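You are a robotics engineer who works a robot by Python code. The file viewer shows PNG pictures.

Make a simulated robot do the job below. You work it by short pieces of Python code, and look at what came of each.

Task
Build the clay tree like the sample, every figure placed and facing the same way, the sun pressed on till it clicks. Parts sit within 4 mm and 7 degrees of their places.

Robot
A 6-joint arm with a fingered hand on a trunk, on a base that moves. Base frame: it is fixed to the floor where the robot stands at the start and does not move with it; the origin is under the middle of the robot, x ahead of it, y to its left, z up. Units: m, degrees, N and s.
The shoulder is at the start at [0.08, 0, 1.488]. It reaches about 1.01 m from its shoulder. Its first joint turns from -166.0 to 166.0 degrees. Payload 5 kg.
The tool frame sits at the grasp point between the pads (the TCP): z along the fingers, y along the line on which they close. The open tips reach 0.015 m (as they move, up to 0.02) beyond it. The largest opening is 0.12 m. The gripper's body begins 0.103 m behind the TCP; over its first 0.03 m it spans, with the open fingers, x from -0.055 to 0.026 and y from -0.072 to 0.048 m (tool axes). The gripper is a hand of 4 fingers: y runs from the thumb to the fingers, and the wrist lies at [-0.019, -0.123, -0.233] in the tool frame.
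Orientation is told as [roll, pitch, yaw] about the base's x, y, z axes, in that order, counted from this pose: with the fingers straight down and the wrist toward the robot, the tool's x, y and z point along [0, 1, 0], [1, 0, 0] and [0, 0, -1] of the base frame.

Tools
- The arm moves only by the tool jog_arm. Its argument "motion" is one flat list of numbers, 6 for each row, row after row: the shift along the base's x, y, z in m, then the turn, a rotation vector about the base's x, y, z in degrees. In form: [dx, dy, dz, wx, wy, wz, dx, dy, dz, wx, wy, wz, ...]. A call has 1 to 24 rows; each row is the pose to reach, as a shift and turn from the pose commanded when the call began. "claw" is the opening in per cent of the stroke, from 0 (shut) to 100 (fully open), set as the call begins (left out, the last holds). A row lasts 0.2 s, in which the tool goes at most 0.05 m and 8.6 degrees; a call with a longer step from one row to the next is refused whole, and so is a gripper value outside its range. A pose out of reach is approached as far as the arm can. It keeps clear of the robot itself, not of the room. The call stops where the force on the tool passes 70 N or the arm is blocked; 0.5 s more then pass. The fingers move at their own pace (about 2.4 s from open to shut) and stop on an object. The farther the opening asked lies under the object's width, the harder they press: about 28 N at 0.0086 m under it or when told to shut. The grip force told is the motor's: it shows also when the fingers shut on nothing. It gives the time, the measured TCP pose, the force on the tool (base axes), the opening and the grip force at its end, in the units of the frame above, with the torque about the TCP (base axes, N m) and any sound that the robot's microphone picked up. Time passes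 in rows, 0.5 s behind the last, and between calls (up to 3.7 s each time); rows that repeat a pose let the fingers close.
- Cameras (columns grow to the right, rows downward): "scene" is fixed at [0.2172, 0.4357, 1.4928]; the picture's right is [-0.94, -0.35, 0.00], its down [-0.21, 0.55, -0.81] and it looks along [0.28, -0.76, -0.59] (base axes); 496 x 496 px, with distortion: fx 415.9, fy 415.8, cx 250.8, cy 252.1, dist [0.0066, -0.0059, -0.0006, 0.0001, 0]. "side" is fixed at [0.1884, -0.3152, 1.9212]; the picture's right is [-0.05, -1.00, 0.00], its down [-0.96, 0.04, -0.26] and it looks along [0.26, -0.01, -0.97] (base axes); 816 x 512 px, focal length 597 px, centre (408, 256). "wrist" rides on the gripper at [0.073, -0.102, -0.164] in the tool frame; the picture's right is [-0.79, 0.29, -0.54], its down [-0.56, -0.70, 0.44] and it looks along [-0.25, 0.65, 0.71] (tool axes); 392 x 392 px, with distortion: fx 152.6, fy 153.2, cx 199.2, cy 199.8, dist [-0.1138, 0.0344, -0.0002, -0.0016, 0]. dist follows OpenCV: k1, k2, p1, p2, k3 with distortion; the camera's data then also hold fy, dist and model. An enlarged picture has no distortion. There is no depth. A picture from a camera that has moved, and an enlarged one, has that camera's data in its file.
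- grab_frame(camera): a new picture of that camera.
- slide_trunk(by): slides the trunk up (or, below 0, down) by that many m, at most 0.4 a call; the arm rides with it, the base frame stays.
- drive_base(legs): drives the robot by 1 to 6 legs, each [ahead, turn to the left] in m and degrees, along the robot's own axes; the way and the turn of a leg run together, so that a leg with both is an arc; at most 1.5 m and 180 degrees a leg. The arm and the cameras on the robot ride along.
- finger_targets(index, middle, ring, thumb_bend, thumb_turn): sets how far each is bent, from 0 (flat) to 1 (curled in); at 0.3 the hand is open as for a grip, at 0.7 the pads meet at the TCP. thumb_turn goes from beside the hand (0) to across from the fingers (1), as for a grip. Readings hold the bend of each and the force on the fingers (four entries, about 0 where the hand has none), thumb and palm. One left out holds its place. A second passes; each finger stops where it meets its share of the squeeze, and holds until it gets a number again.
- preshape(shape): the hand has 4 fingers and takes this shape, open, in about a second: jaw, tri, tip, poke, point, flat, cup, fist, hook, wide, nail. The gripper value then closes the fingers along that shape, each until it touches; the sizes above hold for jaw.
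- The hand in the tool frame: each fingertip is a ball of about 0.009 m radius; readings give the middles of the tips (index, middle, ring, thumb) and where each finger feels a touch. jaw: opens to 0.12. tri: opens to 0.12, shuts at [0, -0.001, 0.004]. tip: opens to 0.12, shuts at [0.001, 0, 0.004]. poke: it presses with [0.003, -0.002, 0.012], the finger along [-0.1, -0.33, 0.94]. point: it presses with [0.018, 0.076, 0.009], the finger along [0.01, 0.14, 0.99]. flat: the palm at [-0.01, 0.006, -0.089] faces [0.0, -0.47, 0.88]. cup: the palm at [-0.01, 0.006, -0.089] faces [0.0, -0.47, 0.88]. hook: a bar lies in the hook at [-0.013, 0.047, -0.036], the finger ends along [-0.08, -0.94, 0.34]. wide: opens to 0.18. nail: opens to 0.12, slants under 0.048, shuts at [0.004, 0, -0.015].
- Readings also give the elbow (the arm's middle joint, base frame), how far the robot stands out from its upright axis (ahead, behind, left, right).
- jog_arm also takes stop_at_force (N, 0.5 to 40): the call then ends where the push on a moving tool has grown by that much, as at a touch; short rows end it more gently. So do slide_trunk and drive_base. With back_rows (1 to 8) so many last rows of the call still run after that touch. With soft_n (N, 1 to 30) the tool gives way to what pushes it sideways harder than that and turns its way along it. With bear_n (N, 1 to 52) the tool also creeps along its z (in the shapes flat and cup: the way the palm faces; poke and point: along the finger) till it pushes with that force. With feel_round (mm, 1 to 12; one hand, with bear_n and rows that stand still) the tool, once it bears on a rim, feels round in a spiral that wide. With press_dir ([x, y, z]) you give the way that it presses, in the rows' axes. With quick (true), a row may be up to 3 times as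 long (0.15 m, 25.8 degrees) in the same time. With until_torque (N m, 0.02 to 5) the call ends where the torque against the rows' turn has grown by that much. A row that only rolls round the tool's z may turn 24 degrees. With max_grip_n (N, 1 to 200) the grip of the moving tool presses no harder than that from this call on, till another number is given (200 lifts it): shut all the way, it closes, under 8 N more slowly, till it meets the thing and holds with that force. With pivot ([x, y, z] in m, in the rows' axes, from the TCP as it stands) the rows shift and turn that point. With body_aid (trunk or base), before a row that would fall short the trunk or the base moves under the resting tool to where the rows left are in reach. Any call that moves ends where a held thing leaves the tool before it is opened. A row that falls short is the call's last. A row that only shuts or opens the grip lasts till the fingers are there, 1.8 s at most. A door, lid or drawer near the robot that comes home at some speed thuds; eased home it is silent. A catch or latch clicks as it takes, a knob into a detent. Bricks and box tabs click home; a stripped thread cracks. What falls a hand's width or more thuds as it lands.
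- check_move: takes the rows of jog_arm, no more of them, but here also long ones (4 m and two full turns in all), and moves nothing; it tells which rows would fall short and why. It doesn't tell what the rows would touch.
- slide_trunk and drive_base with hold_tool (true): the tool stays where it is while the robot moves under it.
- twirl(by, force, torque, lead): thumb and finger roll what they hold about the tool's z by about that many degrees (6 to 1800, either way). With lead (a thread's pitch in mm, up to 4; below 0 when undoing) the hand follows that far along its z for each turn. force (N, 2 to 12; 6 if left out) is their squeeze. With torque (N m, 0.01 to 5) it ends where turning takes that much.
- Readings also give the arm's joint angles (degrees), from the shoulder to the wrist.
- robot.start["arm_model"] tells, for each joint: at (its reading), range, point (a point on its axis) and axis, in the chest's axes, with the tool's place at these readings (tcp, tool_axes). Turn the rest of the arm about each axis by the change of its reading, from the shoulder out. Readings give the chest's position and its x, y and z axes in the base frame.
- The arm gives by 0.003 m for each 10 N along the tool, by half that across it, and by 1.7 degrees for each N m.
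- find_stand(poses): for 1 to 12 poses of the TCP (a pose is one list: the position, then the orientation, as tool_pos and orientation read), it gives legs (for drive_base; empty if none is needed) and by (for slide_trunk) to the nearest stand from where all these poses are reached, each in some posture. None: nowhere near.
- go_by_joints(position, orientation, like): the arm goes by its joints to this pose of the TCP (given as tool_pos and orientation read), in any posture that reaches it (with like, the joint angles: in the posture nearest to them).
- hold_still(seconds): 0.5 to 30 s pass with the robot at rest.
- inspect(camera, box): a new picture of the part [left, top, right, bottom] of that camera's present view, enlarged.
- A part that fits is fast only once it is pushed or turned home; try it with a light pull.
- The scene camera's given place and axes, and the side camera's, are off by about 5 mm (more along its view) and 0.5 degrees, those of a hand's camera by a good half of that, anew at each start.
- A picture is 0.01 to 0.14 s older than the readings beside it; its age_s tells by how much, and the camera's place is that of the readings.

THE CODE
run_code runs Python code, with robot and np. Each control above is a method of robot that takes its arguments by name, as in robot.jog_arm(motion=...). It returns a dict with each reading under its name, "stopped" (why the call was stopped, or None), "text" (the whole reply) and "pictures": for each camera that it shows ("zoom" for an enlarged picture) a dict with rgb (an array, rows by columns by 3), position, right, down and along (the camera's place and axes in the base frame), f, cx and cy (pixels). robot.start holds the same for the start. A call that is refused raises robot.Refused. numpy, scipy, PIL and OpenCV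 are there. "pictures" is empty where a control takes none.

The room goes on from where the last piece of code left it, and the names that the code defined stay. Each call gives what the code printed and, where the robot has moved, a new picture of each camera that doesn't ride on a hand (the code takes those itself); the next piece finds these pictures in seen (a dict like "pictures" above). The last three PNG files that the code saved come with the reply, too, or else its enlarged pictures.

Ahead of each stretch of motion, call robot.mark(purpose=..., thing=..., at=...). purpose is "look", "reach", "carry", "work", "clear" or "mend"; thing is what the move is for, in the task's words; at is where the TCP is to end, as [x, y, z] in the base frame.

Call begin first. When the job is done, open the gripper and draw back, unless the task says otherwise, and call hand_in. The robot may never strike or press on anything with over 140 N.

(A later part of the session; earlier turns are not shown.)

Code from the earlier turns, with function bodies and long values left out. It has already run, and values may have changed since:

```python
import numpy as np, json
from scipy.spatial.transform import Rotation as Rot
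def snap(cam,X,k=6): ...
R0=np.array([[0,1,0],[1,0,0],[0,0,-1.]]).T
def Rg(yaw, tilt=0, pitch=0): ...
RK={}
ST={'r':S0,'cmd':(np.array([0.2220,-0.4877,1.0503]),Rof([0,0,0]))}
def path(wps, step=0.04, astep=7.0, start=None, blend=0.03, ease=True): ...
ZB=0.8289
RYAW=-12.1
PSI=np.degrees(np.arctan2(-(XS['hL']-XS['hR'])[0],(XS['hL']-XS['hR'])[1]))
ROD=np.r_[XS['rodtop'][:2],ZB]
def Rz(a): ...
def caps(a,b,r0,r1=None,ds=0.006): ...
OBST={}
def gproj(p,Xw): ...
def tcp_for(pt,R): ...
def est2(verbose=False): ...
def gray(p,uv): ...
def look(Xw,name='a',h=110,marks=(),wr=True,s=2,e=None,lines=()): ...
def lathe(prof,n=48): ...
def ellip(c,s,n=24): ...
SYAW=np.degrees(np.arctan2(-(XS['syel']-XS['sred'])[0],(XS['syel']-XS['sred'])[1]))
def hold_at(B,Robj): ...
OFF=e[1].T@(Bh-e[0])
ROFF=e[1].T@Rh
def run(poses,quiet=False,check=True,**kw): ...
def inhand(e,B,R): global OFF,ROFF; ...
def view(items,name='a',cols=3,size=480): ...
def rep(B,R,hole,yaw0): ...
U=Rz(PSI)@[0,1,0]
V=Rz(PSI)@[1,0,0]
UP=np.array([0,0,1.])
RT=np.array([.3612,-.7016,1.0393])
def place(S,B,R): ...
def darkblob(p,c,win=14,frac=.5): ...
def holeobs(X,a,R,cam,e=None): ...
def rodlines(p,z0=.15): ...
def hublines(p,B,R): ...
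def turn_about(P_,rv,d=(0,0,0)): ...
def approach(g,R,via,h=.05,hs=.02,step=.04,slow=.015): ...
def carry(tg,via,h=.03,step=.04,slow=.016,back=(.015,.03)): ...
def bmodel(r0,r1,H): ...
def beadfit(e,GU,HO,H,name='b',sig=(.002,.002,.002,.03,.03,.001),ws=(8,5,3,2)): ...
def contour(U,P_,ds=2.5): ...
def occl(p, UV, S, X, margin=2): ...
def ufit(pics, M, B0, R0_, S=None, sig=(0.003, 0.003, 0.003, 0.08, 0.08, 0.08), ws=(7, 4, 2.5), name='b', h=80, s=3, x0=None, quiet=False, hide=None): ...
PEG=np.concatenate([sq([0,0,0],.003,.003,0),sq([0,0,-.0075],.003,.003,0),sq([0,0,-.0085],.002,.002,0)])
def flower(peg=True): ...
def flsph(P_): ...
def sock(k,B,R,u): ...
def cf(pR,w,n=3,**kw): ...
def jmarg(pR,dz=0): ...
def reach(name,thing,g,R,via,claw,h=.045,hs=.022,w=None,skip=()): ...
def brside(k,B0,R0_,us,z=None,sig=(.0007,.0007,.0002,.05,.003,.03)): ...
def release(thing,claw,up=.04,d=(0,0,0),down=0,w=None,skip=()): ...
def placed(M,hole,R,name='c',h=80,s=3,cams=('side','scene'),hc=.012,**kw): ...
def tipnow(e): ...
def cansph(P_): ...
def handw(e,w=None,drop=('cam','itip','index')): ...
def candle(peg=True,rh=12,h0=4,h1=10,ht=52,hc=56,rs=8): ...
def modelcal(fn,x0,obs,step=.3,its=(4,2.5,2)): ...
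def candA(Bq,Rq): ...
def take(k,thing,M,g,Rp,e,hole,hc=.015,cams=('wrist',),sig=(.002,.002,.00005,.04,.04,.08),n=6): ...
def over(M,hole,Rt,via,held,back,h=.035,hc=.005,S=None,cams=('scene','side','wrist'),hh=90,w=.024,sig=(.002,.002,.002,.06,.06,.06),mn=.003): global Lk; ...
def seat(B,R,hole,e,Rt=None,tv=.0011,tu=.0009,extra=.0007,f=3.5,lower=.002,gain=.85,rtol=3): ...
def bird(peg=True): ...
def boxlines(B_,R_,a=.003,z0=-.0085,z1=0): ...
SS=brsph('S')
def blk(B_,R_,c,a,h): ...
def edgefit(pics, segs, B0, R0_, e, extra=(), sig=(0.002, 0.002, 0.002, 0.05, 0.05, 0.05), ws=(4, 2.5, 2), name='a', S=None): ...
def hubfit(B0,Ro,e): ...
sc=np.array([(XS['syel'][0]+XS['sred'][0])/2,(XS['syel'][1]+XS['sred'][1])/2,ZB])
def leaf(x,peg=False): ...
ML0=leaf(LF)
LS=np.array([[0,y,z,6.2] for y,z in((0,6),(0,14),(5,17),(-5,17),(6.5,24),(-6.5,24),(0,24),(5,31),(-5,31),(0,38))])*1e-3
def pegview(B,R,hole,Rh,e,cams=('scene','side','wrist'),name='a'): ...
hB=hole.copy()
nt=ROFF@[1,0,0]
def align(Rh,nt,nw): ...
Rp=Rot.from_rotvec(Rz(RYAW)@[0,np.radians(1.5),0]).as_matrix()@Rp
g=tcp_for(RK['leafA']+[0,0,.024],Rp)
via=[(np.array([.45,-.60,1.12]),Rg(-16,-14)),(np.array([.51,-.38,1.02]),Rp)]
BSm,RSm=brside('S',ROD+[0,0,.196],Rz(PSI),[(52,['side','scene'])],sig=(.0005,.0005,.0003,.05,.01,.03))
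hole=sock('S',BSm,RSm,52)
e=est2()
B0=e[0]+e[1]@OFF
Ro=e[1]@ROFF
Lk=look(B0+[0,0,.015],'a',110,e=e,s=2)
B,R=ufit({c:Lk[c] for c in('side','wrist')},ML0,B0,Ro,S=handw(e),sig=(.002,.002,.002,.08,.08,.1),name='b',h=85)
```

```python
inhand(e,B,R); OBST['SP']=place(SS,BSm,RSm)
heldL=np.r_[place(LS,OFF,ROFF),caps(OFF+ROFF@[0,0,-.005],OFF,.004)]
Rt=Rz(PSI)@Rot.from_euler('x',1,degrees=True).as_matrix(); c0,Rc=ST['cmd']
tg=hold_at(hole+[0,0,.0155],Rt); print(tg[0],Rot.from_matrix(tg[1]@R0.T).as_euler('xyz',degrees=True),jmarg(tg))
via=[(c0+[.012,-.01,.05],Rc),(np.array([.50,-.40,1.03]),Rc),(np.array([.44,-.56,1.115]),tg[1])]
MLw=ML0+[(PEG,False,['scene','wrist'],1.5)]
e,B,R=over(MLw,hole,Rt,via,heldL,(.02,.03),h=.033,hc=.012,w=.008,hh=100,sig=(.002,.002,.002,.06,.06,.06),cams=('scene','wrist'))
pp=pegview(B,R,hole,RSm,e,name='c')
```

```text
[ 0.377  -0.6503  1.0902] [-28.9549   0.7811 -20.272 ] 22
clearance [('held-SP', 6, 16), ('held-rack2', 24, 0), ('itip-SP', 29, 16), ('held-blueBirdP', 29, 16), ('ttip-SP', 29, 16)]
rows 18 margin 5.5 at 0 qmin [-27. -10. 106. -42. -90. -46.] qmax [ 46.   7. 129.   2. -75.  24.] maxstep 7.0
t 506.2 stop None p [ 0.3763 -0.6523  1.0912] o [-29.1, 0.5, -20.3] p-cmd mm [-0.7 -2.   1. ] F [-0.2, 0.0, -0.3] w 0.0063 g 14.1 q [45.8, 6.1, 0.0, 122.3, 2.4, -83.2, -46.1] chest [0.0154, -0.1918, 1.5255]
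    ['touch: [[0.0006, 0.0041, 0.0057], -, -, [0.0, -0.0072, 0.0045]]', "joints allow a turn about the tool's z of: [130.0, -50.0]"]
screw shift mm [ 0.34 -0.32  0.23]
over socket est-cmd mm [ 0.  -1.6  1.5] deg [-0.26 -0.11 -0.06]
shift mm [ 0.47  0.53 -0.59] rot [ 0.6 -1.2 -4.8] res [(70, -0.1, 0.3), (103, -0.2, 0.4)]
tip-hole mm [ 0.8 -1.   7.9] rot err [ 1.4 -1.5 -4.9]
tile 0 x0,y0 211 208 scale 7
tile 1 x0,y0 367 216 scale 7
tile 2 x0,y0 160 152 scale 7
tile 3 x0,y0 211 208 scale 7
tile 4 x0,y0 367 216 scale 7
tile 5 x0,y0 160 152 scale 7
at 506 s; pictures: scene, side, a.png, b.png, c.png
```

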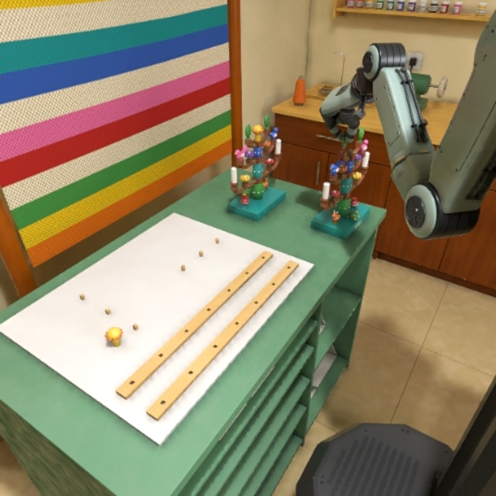

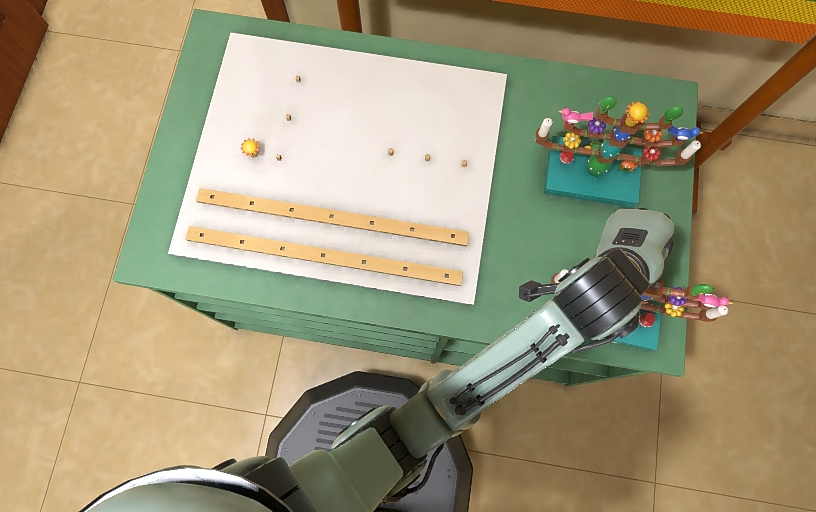

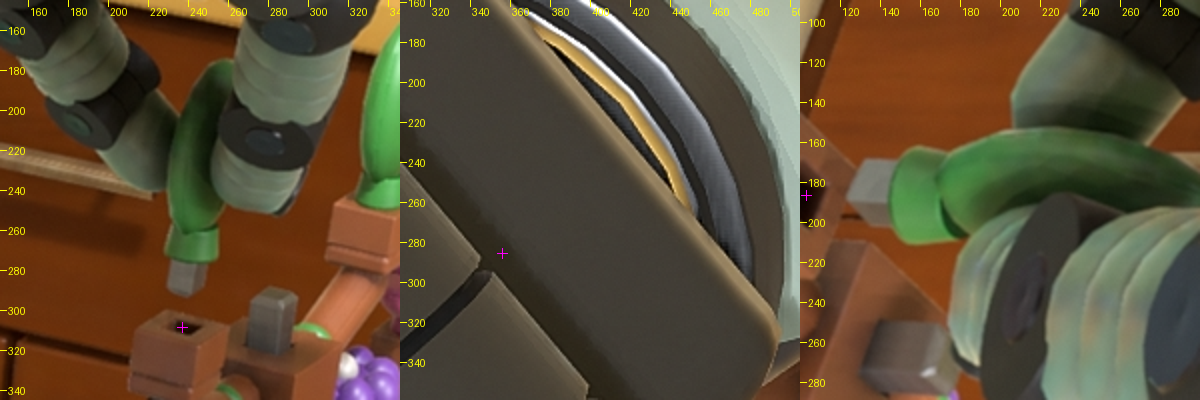

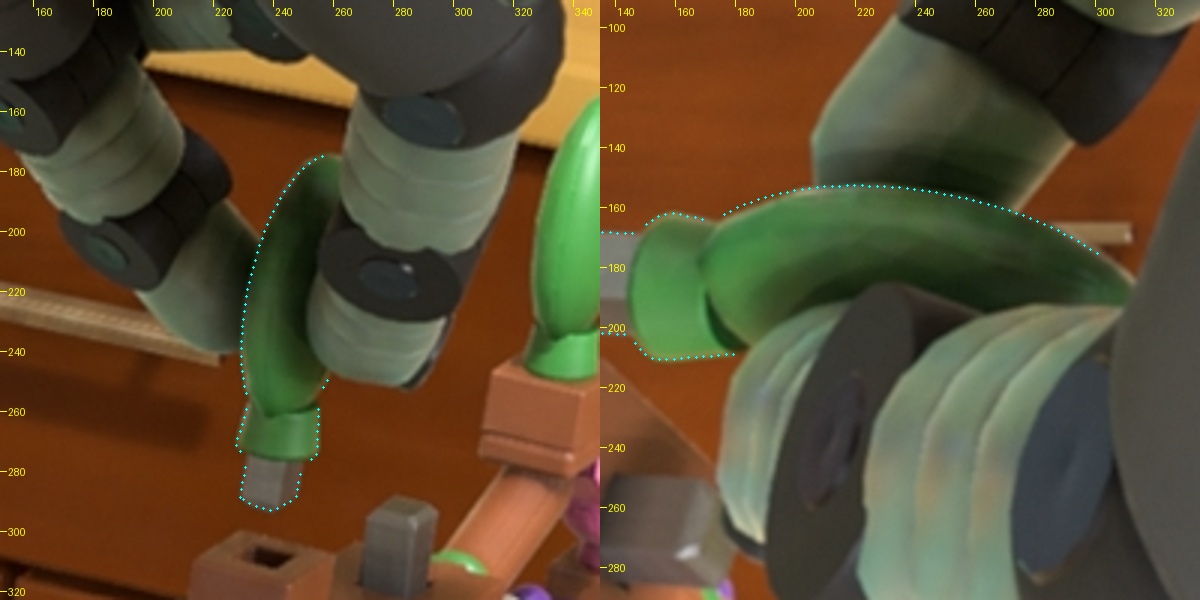

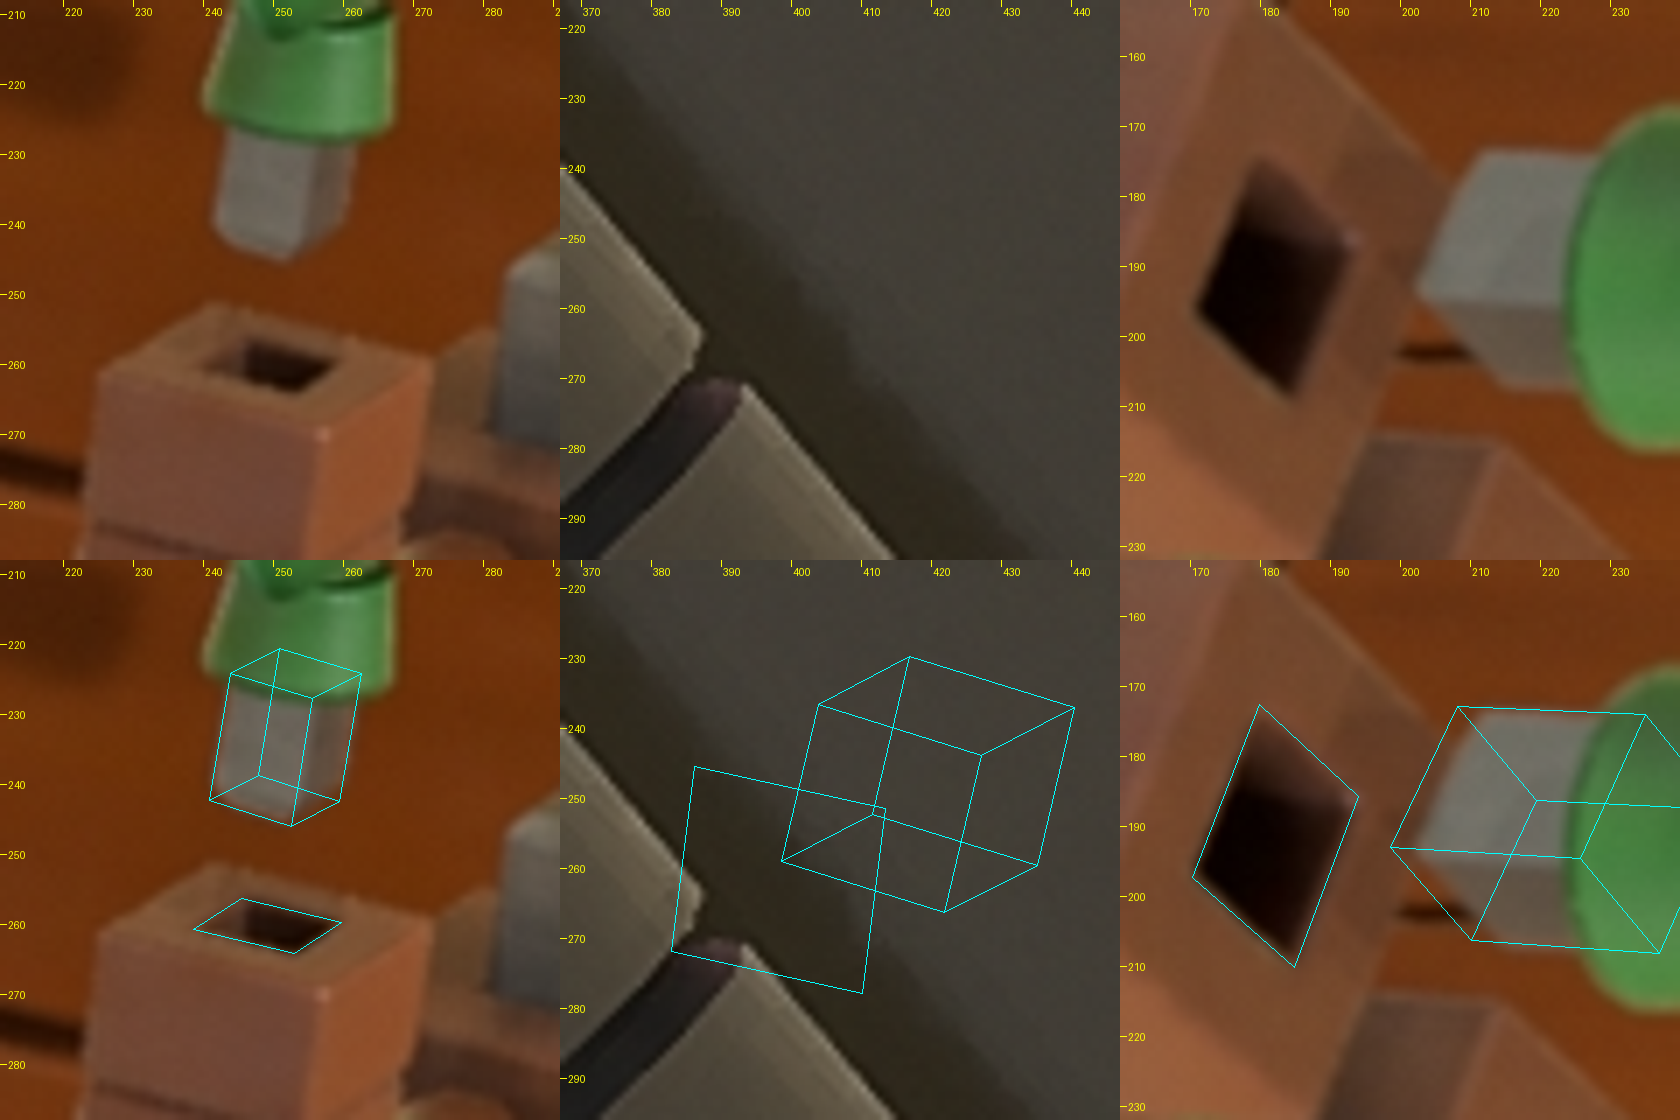

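```python
inhand(e,B,R); ST['cmd']=e
tg=hold_at(hole+[0,0,.0085+.0045],Rt); d=(hole-tipnow(e)); tg=(tg[0]-.2*np.r_[d[:2],0],tg[1])
run(path([tg],step=.01,astep=5,ease=False)+[tg],quiet=True); e=est2(); print((tipnow(e)-hole)*1e3)
B0=e[0]+e[1]@OFF; Ro=e[1]@ROFF
Lk=look(B0+[0,0,.012],'a',100,e=e,s=2)
B,R=ufit({c:Lk[c] for c in('scene','wrist')},MLw,B0,Ro,S=handw(e),sig=(.001,.001,.001,.02,.02,.03),name=None); rep(B,R,hole,PSI); print((B+R@[0,0,-.0085]-hole)@np.c_[V,U]*1e3)
pp=pegview(B,R,hole,RSm,e,cams=('scene','wrist'),name='c')
```

```text
[ 0.6409 -0.5092  4.1393]
shift mm [ 0.06 -0.25 -0.07] rot [-0.4 -0.2 -1. ] res [(72, -0.1, 0.3), (102, -0.1, 0.4)]
tip-hole mm [ 0.7 -0.8  4.1] rot err [ 0.7 -0.5 -1.1]
[ 0.9134 -0.5991]
tile 0 x0,y0 211 208 scale 7
tile 1 x0,y0 161 152 scale 7
tile 2 x0,y0 211 208 scale 7
tile 3 x0,y0 161 152 scale 7
at 507 s; pictures: scene, side, a.png, c.png
```

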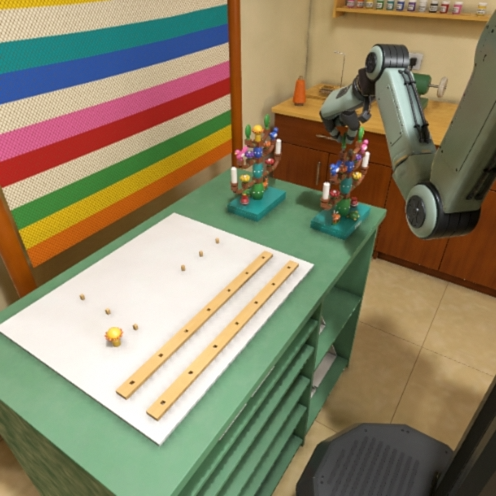

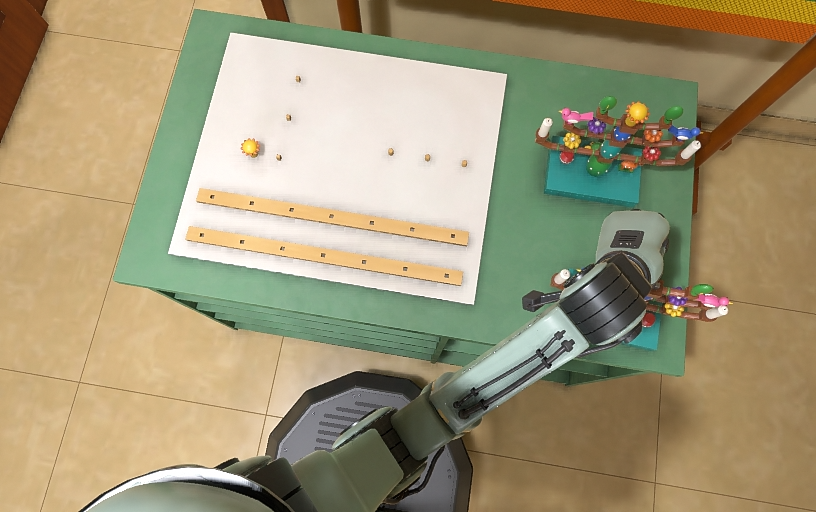

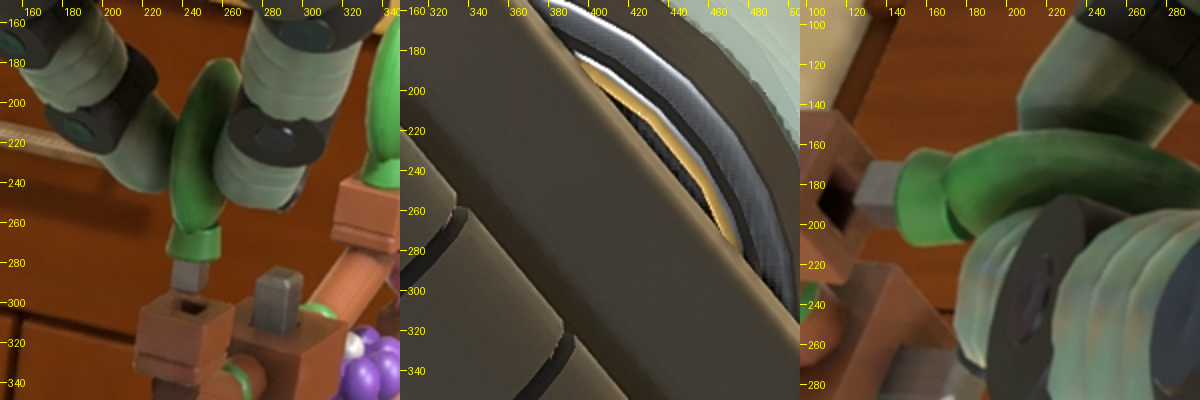

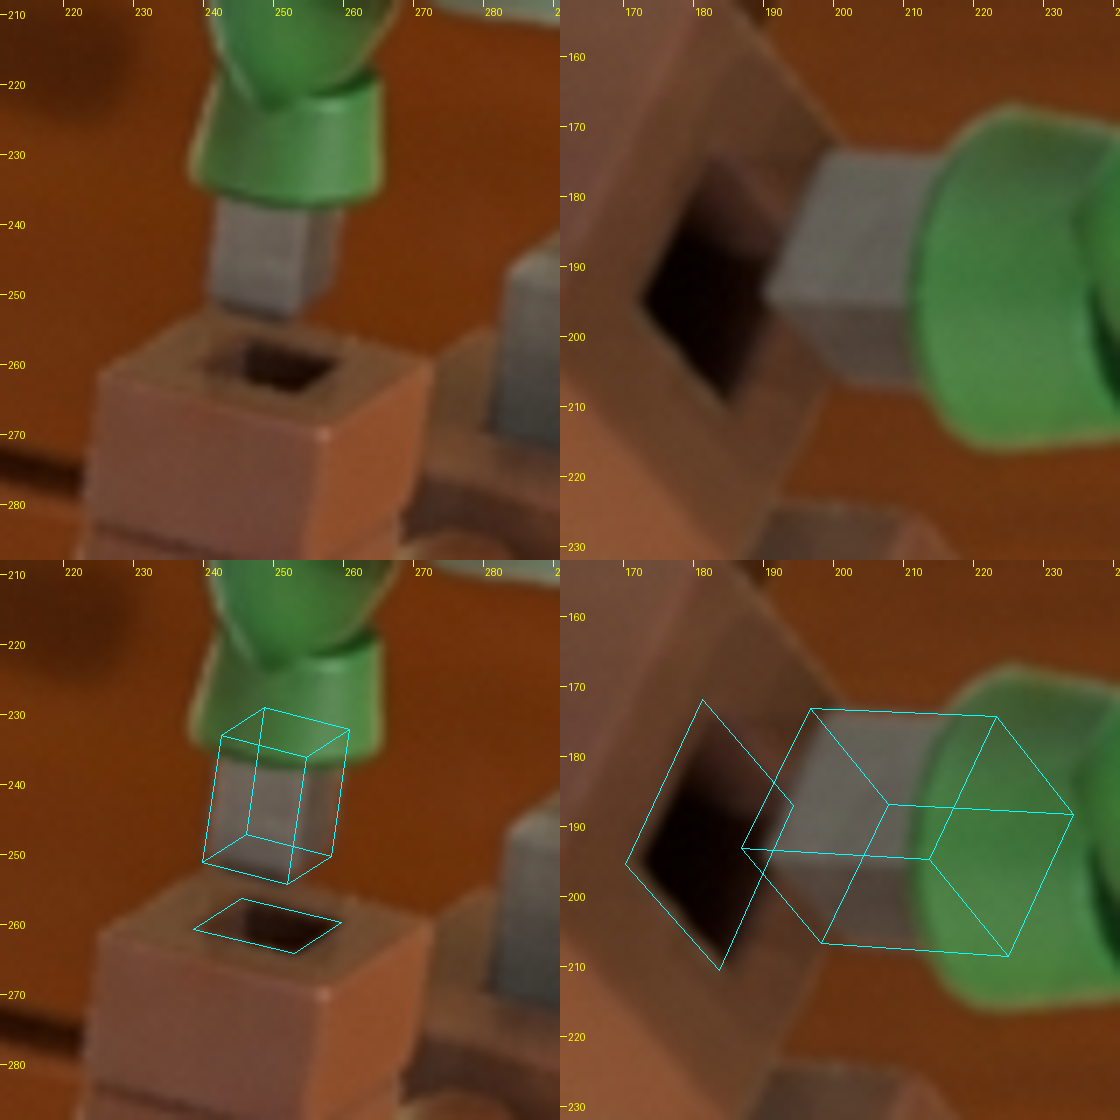

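```python
e=seat(B,R,hole+.0003*U,e,Rt=Rt,rtol=3,lower=.0005,tv=.0008,tu=.0008,extra=.0018,gain=.7)
Lk=look(hole+[0,0,.012],'a',110,e=e,s=2,marks=[hole])
B0=e[0]+e[1]@OFF; Ro=e[1]@ROFF
B,R=ufit({c:Lk[c] for c in('scene','wrist')},ML0,B0,Ro,S=handw(e),sig=(.001,.001,.002,.04,.04,.06),name=None); print((B-ROD)@np.c_[V,U,UP]*1e3,Rot.from_matrix(Rz(-PSI)@R).as_euler('xyz',degrees=True))
hB=ROD-.052*U+[0,0,.216]; Bx,Rx=placed(ML0,hB,Rz(PSI),hc=.022,name='c')
```

```text
after trim tip-hole [-0.7 -0.2  4.7]
t 509.1 stop None p [ 0.3747 -0.6501  1.073 ] o [-29.8, 1.6, -15.7] p-cmd mm [-1.5  0.  -0.5] F [-0.5, -0.9, 1.3] w 0.0064 g 14.1 q [47.1, 5.9, 0.0, 122.1, 6.0, -83.6, -51.6] chest [0.0157, -0.1909, 1.5106]
    ['touch: [[0.0012, 0.0031, 0.0059], -, -, [-0.0009, -0.0081, 0.0041]]']
base-hole [-1.   0.1 -1.9]
shift mm [ 0.23 -0.96 -0.07] rot [-0.8 -0.6 -1.8] res [(62, -0.1, 0.2), (91, -0.0, 0.4)]
[ -0.8098  50.3061 216.2029] [ 0.1832 -1.133  -2.8939]
  placed: vs socket mm [ 0.5 -0.2  0.6] rot vs tree [-0.2 -0.   0.4]
at 509 s; pictures: scene, side, a.png, c.png
```

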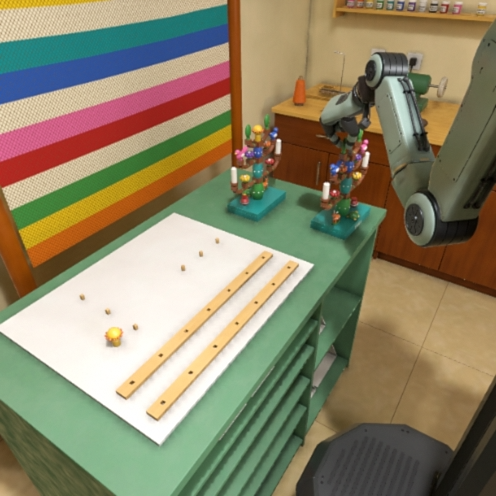

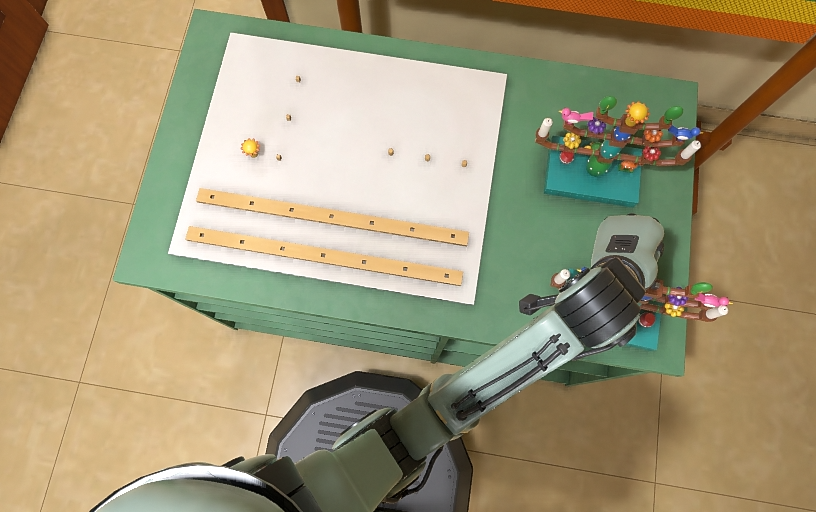

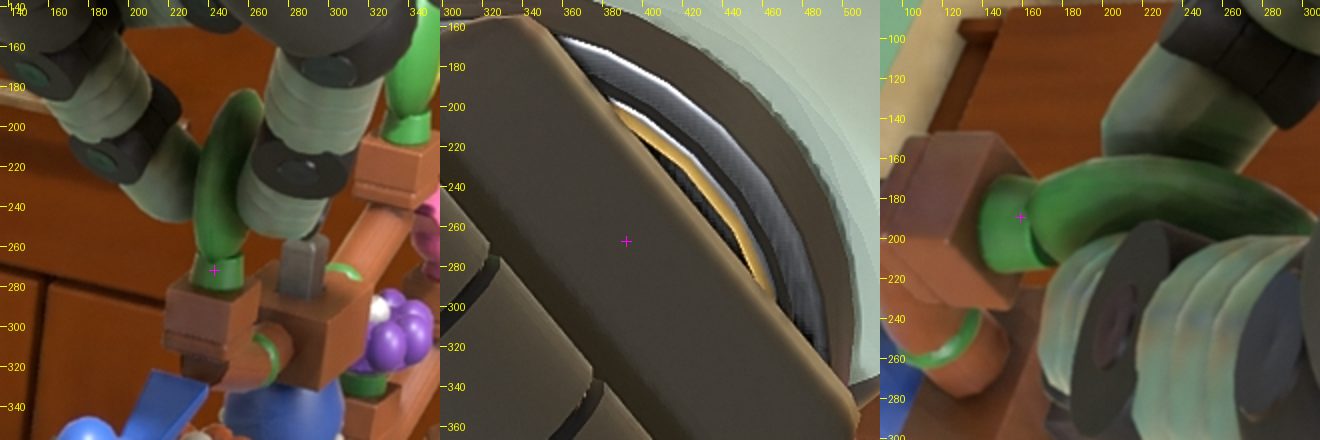

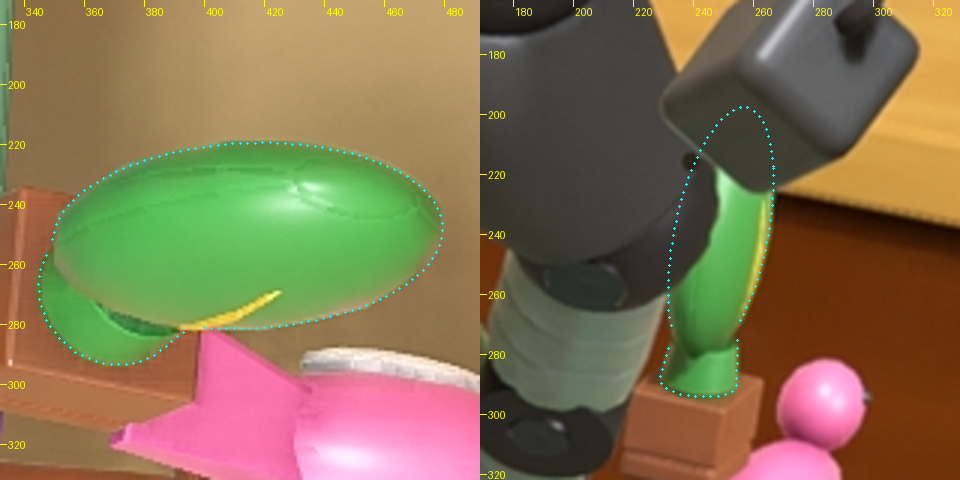

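```python
hA=ROD+.052*U+[0,0,.216]; OBST['leafAP']=place(LS,hA,Rz(PSI)); OBST['SP']=place(SS,ROD+[0,0,.196],Rz(PSI))
release('leaf',22,up=.045,d=.008*U)
pts={'sun':RK['sun']+[0,0,.024],'ssun':sc+[0,0,.196+.024]}
SP_={}; its=[]
for k,X in pts.items():
    for cam in('side','scene'):
        p=snap(cam,X); SP_[cam,k]=p; its.append((p,gproj(p,X),100))
view(its,'a',2,size=800)
```

```text
clearance [('ttip-leafAP', 6, 0), ('itip-leafAP', 6, 1), ('curl-leafAP', 13, 0), ('index-leafAP', 17, 0)]
tile 0 x0,y0 308 157 scale 4
tile 1 x0,y0 145 145 scale 4
tile 2 x0,y0 306 158 scale 4
tile 3 x0,y0 146 146 scale 4
at 512 s; pictures: scene, side, a.png
```

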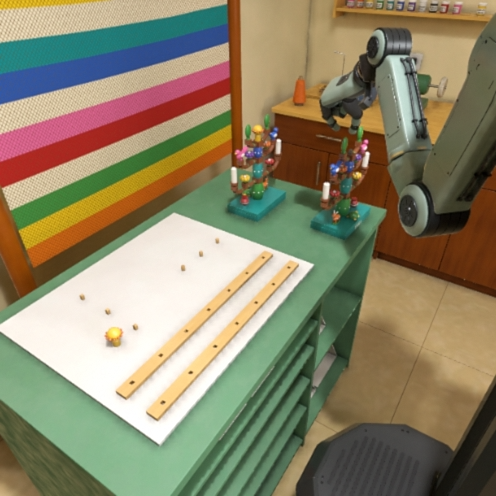

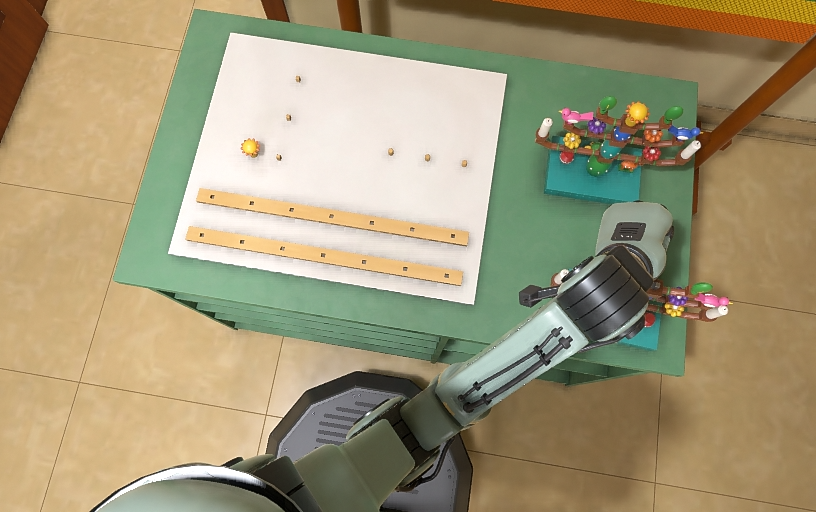

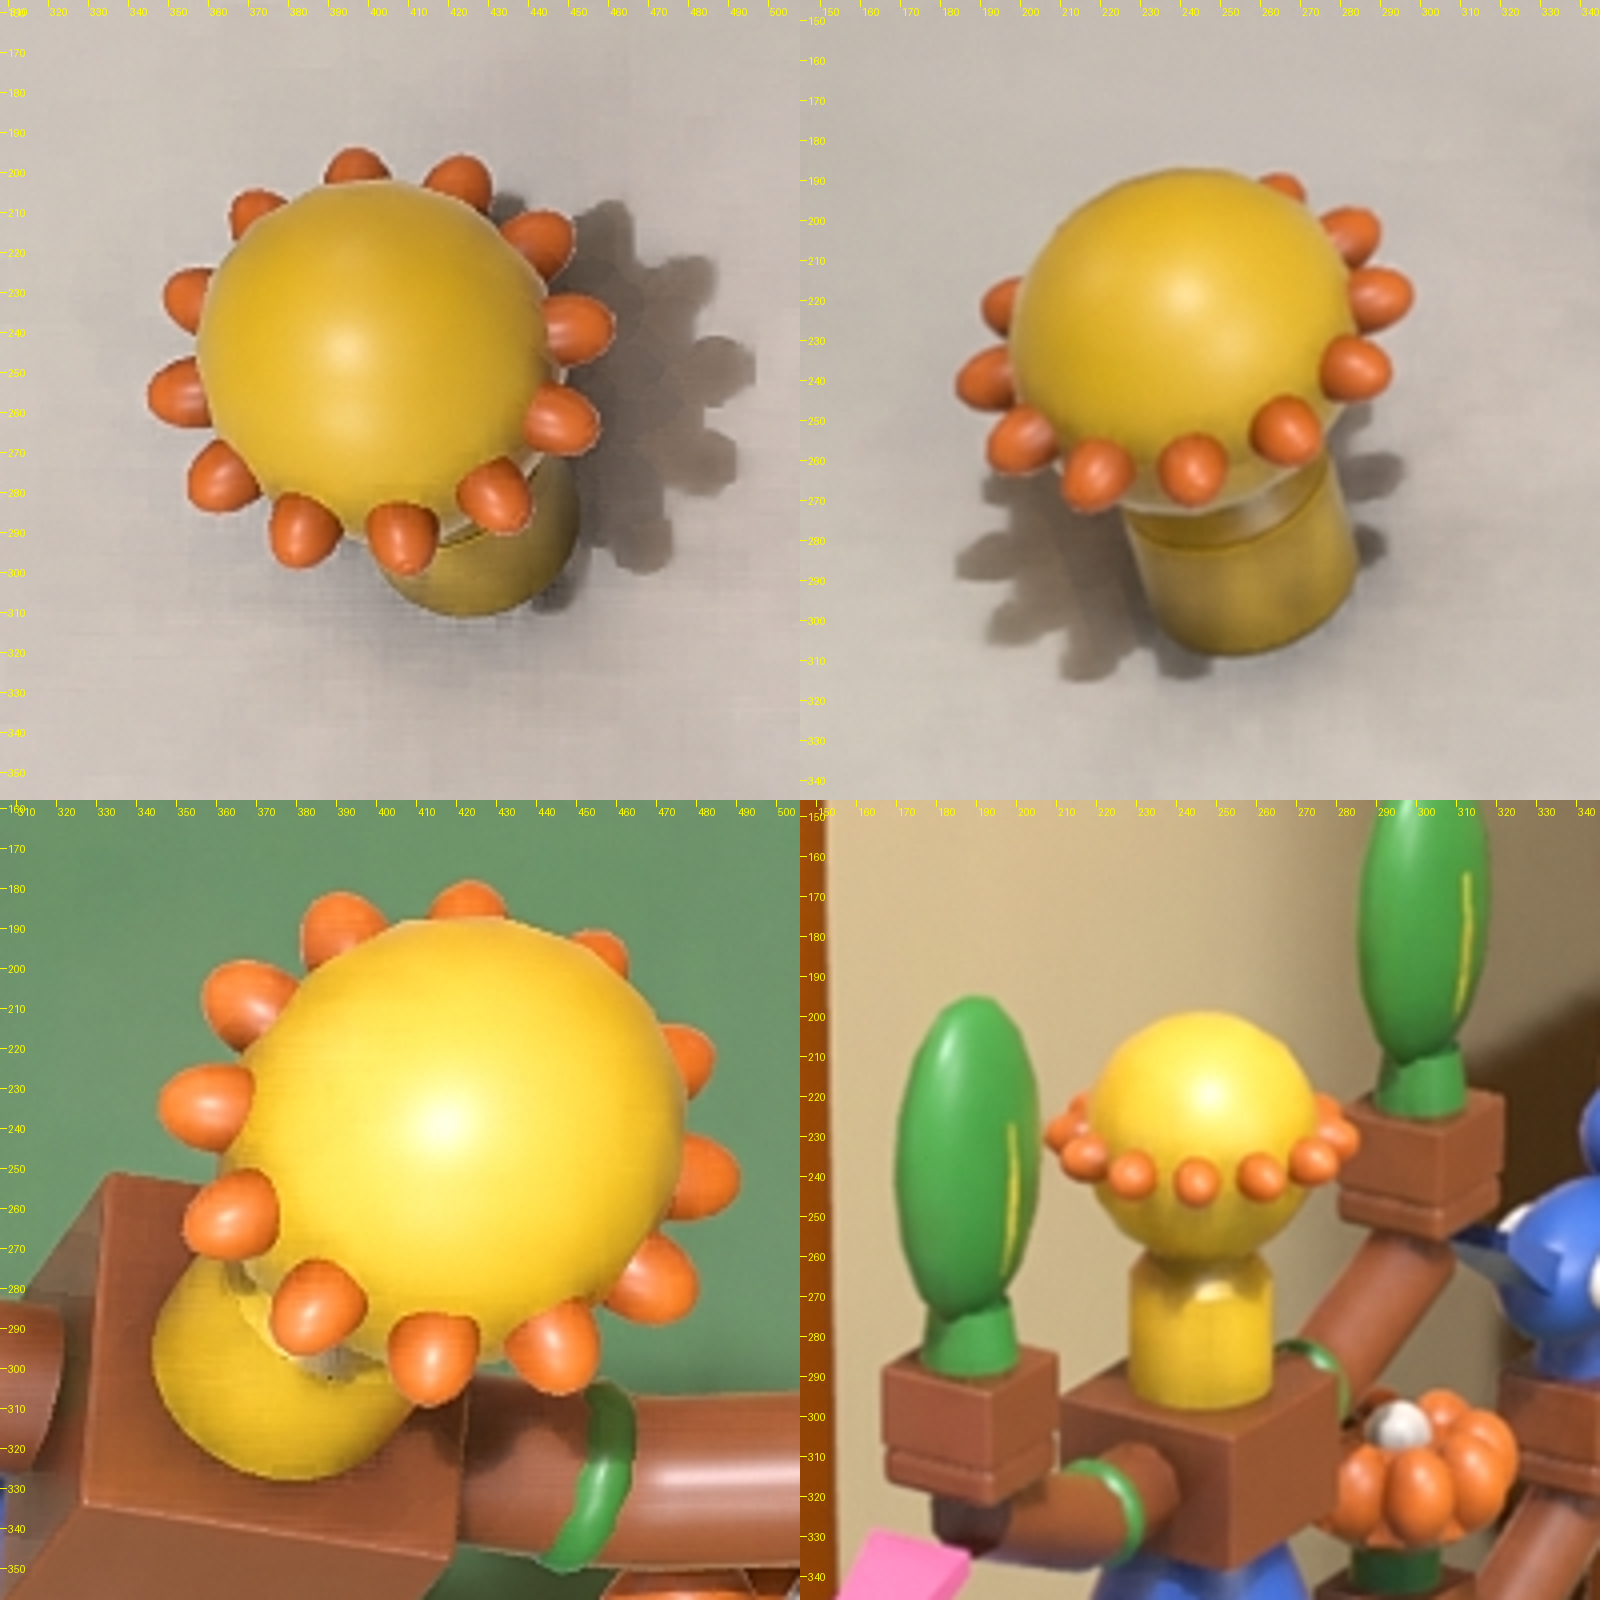

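```python
def sunm(x,ph=0,rays=True):
    M=[(ellip([0,0,x[0]],[x[1]]*3,24),False),(lathe([(x[2],0),(x[2],x[3]),(x[2]-2,x[3]+2.5)],32),False)]
    if rays: M+=[(ellip([x[4],0,x[7]],[x[5],x[6],x[6]],12)@Rz(ph+30*k).T,False) for k in range(12)]
    return M
# ray tips by eye, side view
def phase(p,C,pts,h):
    an=[];rr=[]
    for uv in pts:
        o,d=gray(p,np.array(uv,float)); X=o+d*(C[2]+h-o[2])/d[2]; an.append(X)
    an=np.array(an); c=an.mean(0); q=an-c; a=np.degrees(np.arctan2(q[:,1],q[:,0])); z=np.exp(1j*np.radians(a*12)).mean()
    return c,np.linalg.norm(q,axis=1).mean(),np.degrees(np.angle(z))/12
t1=np.array([(356,148),(466,156),(567,222),(615,328),(599,432),(520,532),(407,575),(293,568),(194,497),(148,396),(166,290),(239,195)])/4+[308,157]
t2=np.array([(472,881),(618,935),(714,1050),(740,1183),(692,1305),(570,1394),(428,1405),(283,1350),(186,1237),(158,1108),(207,980),(326,895)])/4+[306,158-200]
print(phase(SP_['side','sun'],RK['sun'],t1,.031)); print(phase(SP_['side','ssun'],sc+[0,0,.196],t2,.031)); print(SYAW)
x0=np.array([31,14.5,9,14,15,4,2.5,31.])
ph0=phase(SP_['side','sun'],RK['sun'],t1,.031)[2]
B,R=RK['sun'],Rz(ph0)
for it in range(2):
    B,R=ufit({c:SP_[c,'sun'] for c in('side','scene')},sunm(x0),B,R,sig=(.002,.002,.0001,.005,.005,.08),name='a',h=90)
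    x0=modelcal(sunm,x0,[(c,SP_[c,'sun'],B,R) for c in('side','scene')])
B,R=ufit({c:SP_[c,'sun'] for c in('side','scene')},sunm(x0),B,R,sig=(.002,.002,.0001,.02,.02,.08),name='a',h=90)
SUN=x0; BSun,RSun=B,R; print(B,Rot.from_matrix(R).as_euler('xyz',degrees=True))
Bs,Rs=ufit({c:SP_[c,'ssun'] for c in('side','scene')},sunm(x0),sc+[0,0,.196],Rz(-12),sig=(.003,.003,.003,.02,.02,.1),name='b',h=90); print(Bs-[0,0,ZB],Rot.from_matrix(Rs).as_euler('xyz',degrees=True))
```

```text
(array([ 0.7109, -0.0231,  0.8401]), np.float64(0.019385215265785957), np.float64(8.002628445564815))
(array([ 0.641 , -0.7036,  1.0572]), np.float64(0.019612900158413767), np.float64(-11.838218518124838))
-11.992060019276668
shift mm [ 0.04 -0.41  0.2 ] rot [0.1 0.2 0.4] res [(170, -0.8, 0.8), (157, -0.6, 0.7)]
params [30.94 14.79  8.97 14.   15.14  4.2   2.9  30.92] median res 0.37
shift mm [-0.22  0.09  0.18] rot [ 0.  -0.1 -0.3] res [(165, -0.0, 0.2), (152, -0.1, 0.2)]
params [31.05 14.73  8.95 14.   15.21  4.13  2.88 31.01] median res 0.14
shift mm [-0.02  0.01  0.05] rot [-0.  -0.1  0. ] res [(165, -0.0, 0.1), (153, -0.0, 0.1)]
[ 0.7106 -0.0232  0.8095] [0.0993 0.0272 8.1734]
shift mm [ 0.13 -0.39  0.82] rot [0.1 0.1 0. ] res [(215, -0.1, 0.2), (108, 0.1, 0.3)]
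[ 0.6406 -0.7032  0.1968] [  0.0655   0.074  -11.9724]
at 512 s; pictures: a.png, b.png
```

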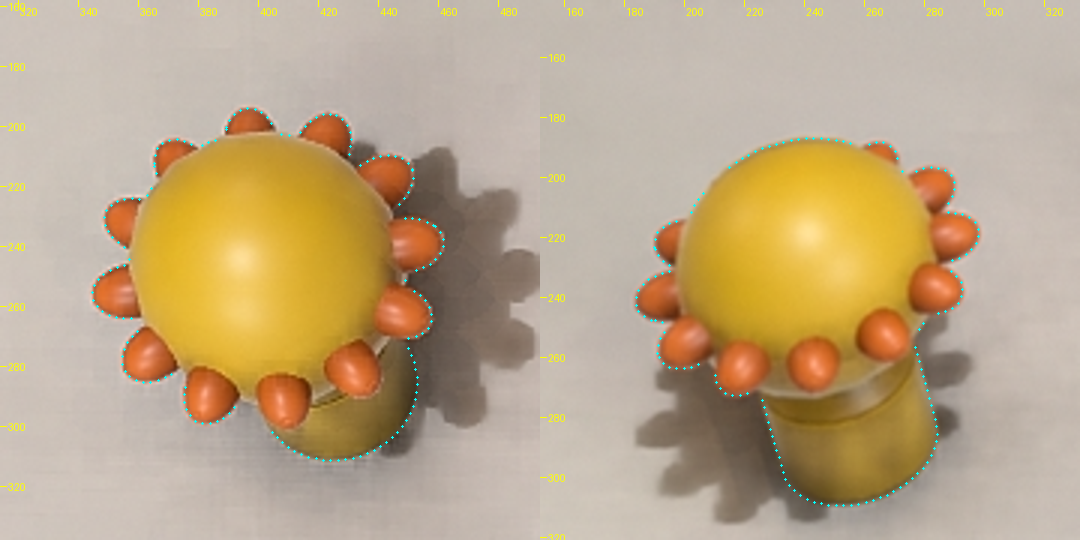

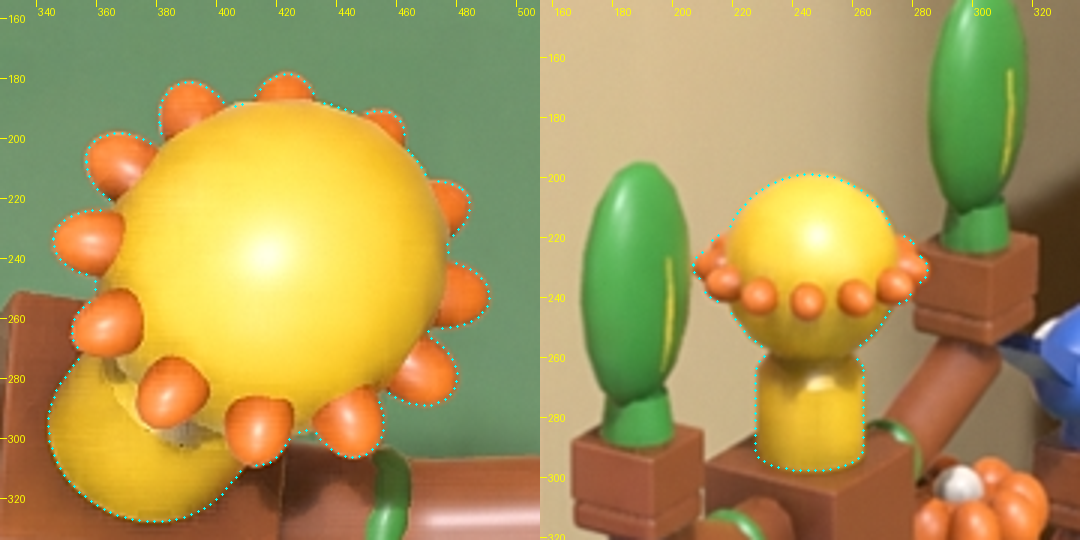

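```python
print({k:(v[:,:3].mean(0).round(3),v[:,3]) for k,v in OBST.items() if k.startswith('pin') and k!='pinkP' or k=='sun'})
MS=sunm(SUN); SunS=np.array([[0,0,31,14.8],[0,0,9,9],[0,0,14,9]]+[[16*np.cos(t),16*np.sin(t),31,3.2] for t in np.radians(np.arange(12)*30)])*1e-3
OBST['sun']=place(SunS,BSun,RSun)
for yaw in(-2,-32,-62):
    for t in(5,0,-8,-15):
        Rq=Rg(yaw,t); q=tcp_for(ROD+[0,0,.1968+.0315],Rq)
        print('place',yaw,t,jmarg((q+[0,0,.02],Rq)),jmarg((q+[0,0,.05],Rq)),cf((q,Rq),.028,2),'|',cf((q,Rq),.05,2))
for yaw in(-9,-39,21):
    for t in(0,-8):
        Rp=Rg(yaw,t); g=tcp_for(BSun+[0,0,.0315],Rp); print('pick',yaw,t,jmarg((g,Rp)),cf((g,Rp),.05,4))
```

```text
{'sun': (array([ 0.711, -0.023,  0.833]), array([0.018, 0.018])), 'pin0': (array([ 0.874, -0.113,  0.816]), array([0.0055, 0.0055])), 'pin1': (array([ 0.785, -0.095,  0.816]), array([0.0055, 0.0055])), 'pin2': (array([ 0.699, -0.076,  0.816]), array([0.0055, 0.0055])), 'pin3': (array([ 0.7  , -0.301,  0.816]), array([0.0055, 0.0055])), 'pin4': (array([ 0.684, -0.375,  0.816]), array([0.0055, 0.0055])), 'pin5': (array([ 0.67 , -0.449,  0.816]), array([0.0055, 0.0055]))}
place -2 5 7 4 curl-leafBP 12 itip-rod 17 | curl-leafBP 12 itip-rod 26
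place -2 0 9 6 curl-leafBP 16 itip-rod 17 | curl-leafBP 16 itip-rod 26
place -2 -8 13 9 itip-rod 17 ttip-rod 18 | curl-leafBP 23 itip-rod 26
place -2 -15 17 13 itip-rod 17 ttip-rod 18 | itip-rod 26 ttip-rod 27
place -32 5 17 14 curl-leafBP 5 itip-rod 17 | curl-leafBP 5 itip-rod 26
place -32 0 19 15 curl-leafBP 10 itip-rod 17 | curl-leafBP 10 itip-rod 26
place -32 -8 22 17 itip-rod 17 curl-leafBP 18 | curl-leafBP 18 itip-rod 26
place -32 -15 25 20 itip-rod 17 ttip-rod 18 | curl-leafBP 24 itip-rod 26
place -62 5 23 18 curl-leafBP 5 index-leafBP 16 | curl-leafBP 5 ttip-leafAP 16
place -62 0 23 18 curl-leafBP 7 thumb-leafAP 14 | curl-leafBP 7 ttip-leafAP 16
place -62 -8 23 18 thumb-leafAP 11 curl-leafBP 12 | curl-leafBP 12 thumb-leafAP 13
place -62 -15 23 19 thumb-leafAP 8 ttip-leafAP 10 | thumb-leafAP 10 ttip-leafAP 12
pick -9 0 38 ttip-sun 6 itip-sun 6 curl-sun 19 index-sun 19
pick -9 -8 41 ttip-sun 6 itip-sun 6 curl-sun 19 index-sun 19
pick -39 0 38 ttip-sun 6 itip-sun 6 curl-sun 19 index-sun 19
pick -39 -8 24 ttip-sun 6 itip-sun 6 curl-sun 19 index-sun 19
pick 21 0 38 ttip-sun 6 itip-sun 6 curl-sun 19 index-sun 19
pick 21 -8 37 ttip-sun 6 itip-sun 6 curl-sun 19 index-sun 19
at 512 s; pictures: none, as the robot has not moved
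```

```python
Rp=Rg(8.17-45-2,-3); g=tcp_for(BSun+[0,0,.031],Rp)
via=[(np.array([.47,-.54,1.11]),Rg(-22,-20)),(np.array([.63,-.20,.98]),Rp)]
e=reach('sun','sun',g,Rp,via,43,h=.05,hs=.03)
Lk=look(BSun+[0,0,.035],'a',130,e=e,s=2,marks=[BSun+[0,0,.031]])
for hh_ in(hA,hB): Bx,Rx=placed(ML0,hh_,Rz(PSI),hc=.022,name=None)
p1=snap('side',RT); p2=snap('scene',RT)
view([(p,gproj(p,RT-[0,0,.006]),50,dict(lines=[gproj(p,l) for l in blk(RT,Rz(PSI),(0,0,0),4,13)])) for p in(p1,p2)]+[(p,gproj(p,RT-[0,0,.006]),50) for p in(p1,p2)],'b',2,size=600)
```

```text
clearance [('itip-sun', 21, 22), ('ttip-sun', 22, 22), ('ttip-leafAP', 31, 0), ('itip-leafAP', 35, 0)]
rows 24 margin 19.2 at 1 qmin [-37.   5.  45. -38. -95. -47.] qmax [ 44.  33. 128.   4. -68.  76.] maxstep 9.0
t 516.7 stop None p [ 0.7092 -0.0242  0.8744] o [-3.1, -0.2, -38.5] p-cmd mm [-1.9 -0.4 -0.4] F [-0.3, -0.3, 0.2] w 0.0487 g 0.2 q [-37.6, 30.4, 0.0, 54.0, -36.3, -73.0, 71.4] chest [0.0155, -0.191, 1.5107]
    ["joints allow a turn about the tool's z of: [20.0, -120.0]"]
screw shift mm [0.13 0.6  0.26]
above sun est-cmd mm [-1.2  0.7 -0.4] deg [-0.2  -0.08  0.24]
  placed: vs socket mm [-1.2 -0.4  0.2] rot vs tree [ 0.3 -0.2 -0.3]
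  placed: vs socket mm [ 1.5 -1.7 -3. ] rot vs tree [-0.1  0.1  0.3]
tile 0 x0,y0 347 213 scale 6
tile 1 x0,y0 195 212 scale 6
tile 2 x0,y0 347 213 scale 6
tile 3 x0,y0 195 212 scale 6
at 517 s; pictures: scene, side, a.png, b.png
```

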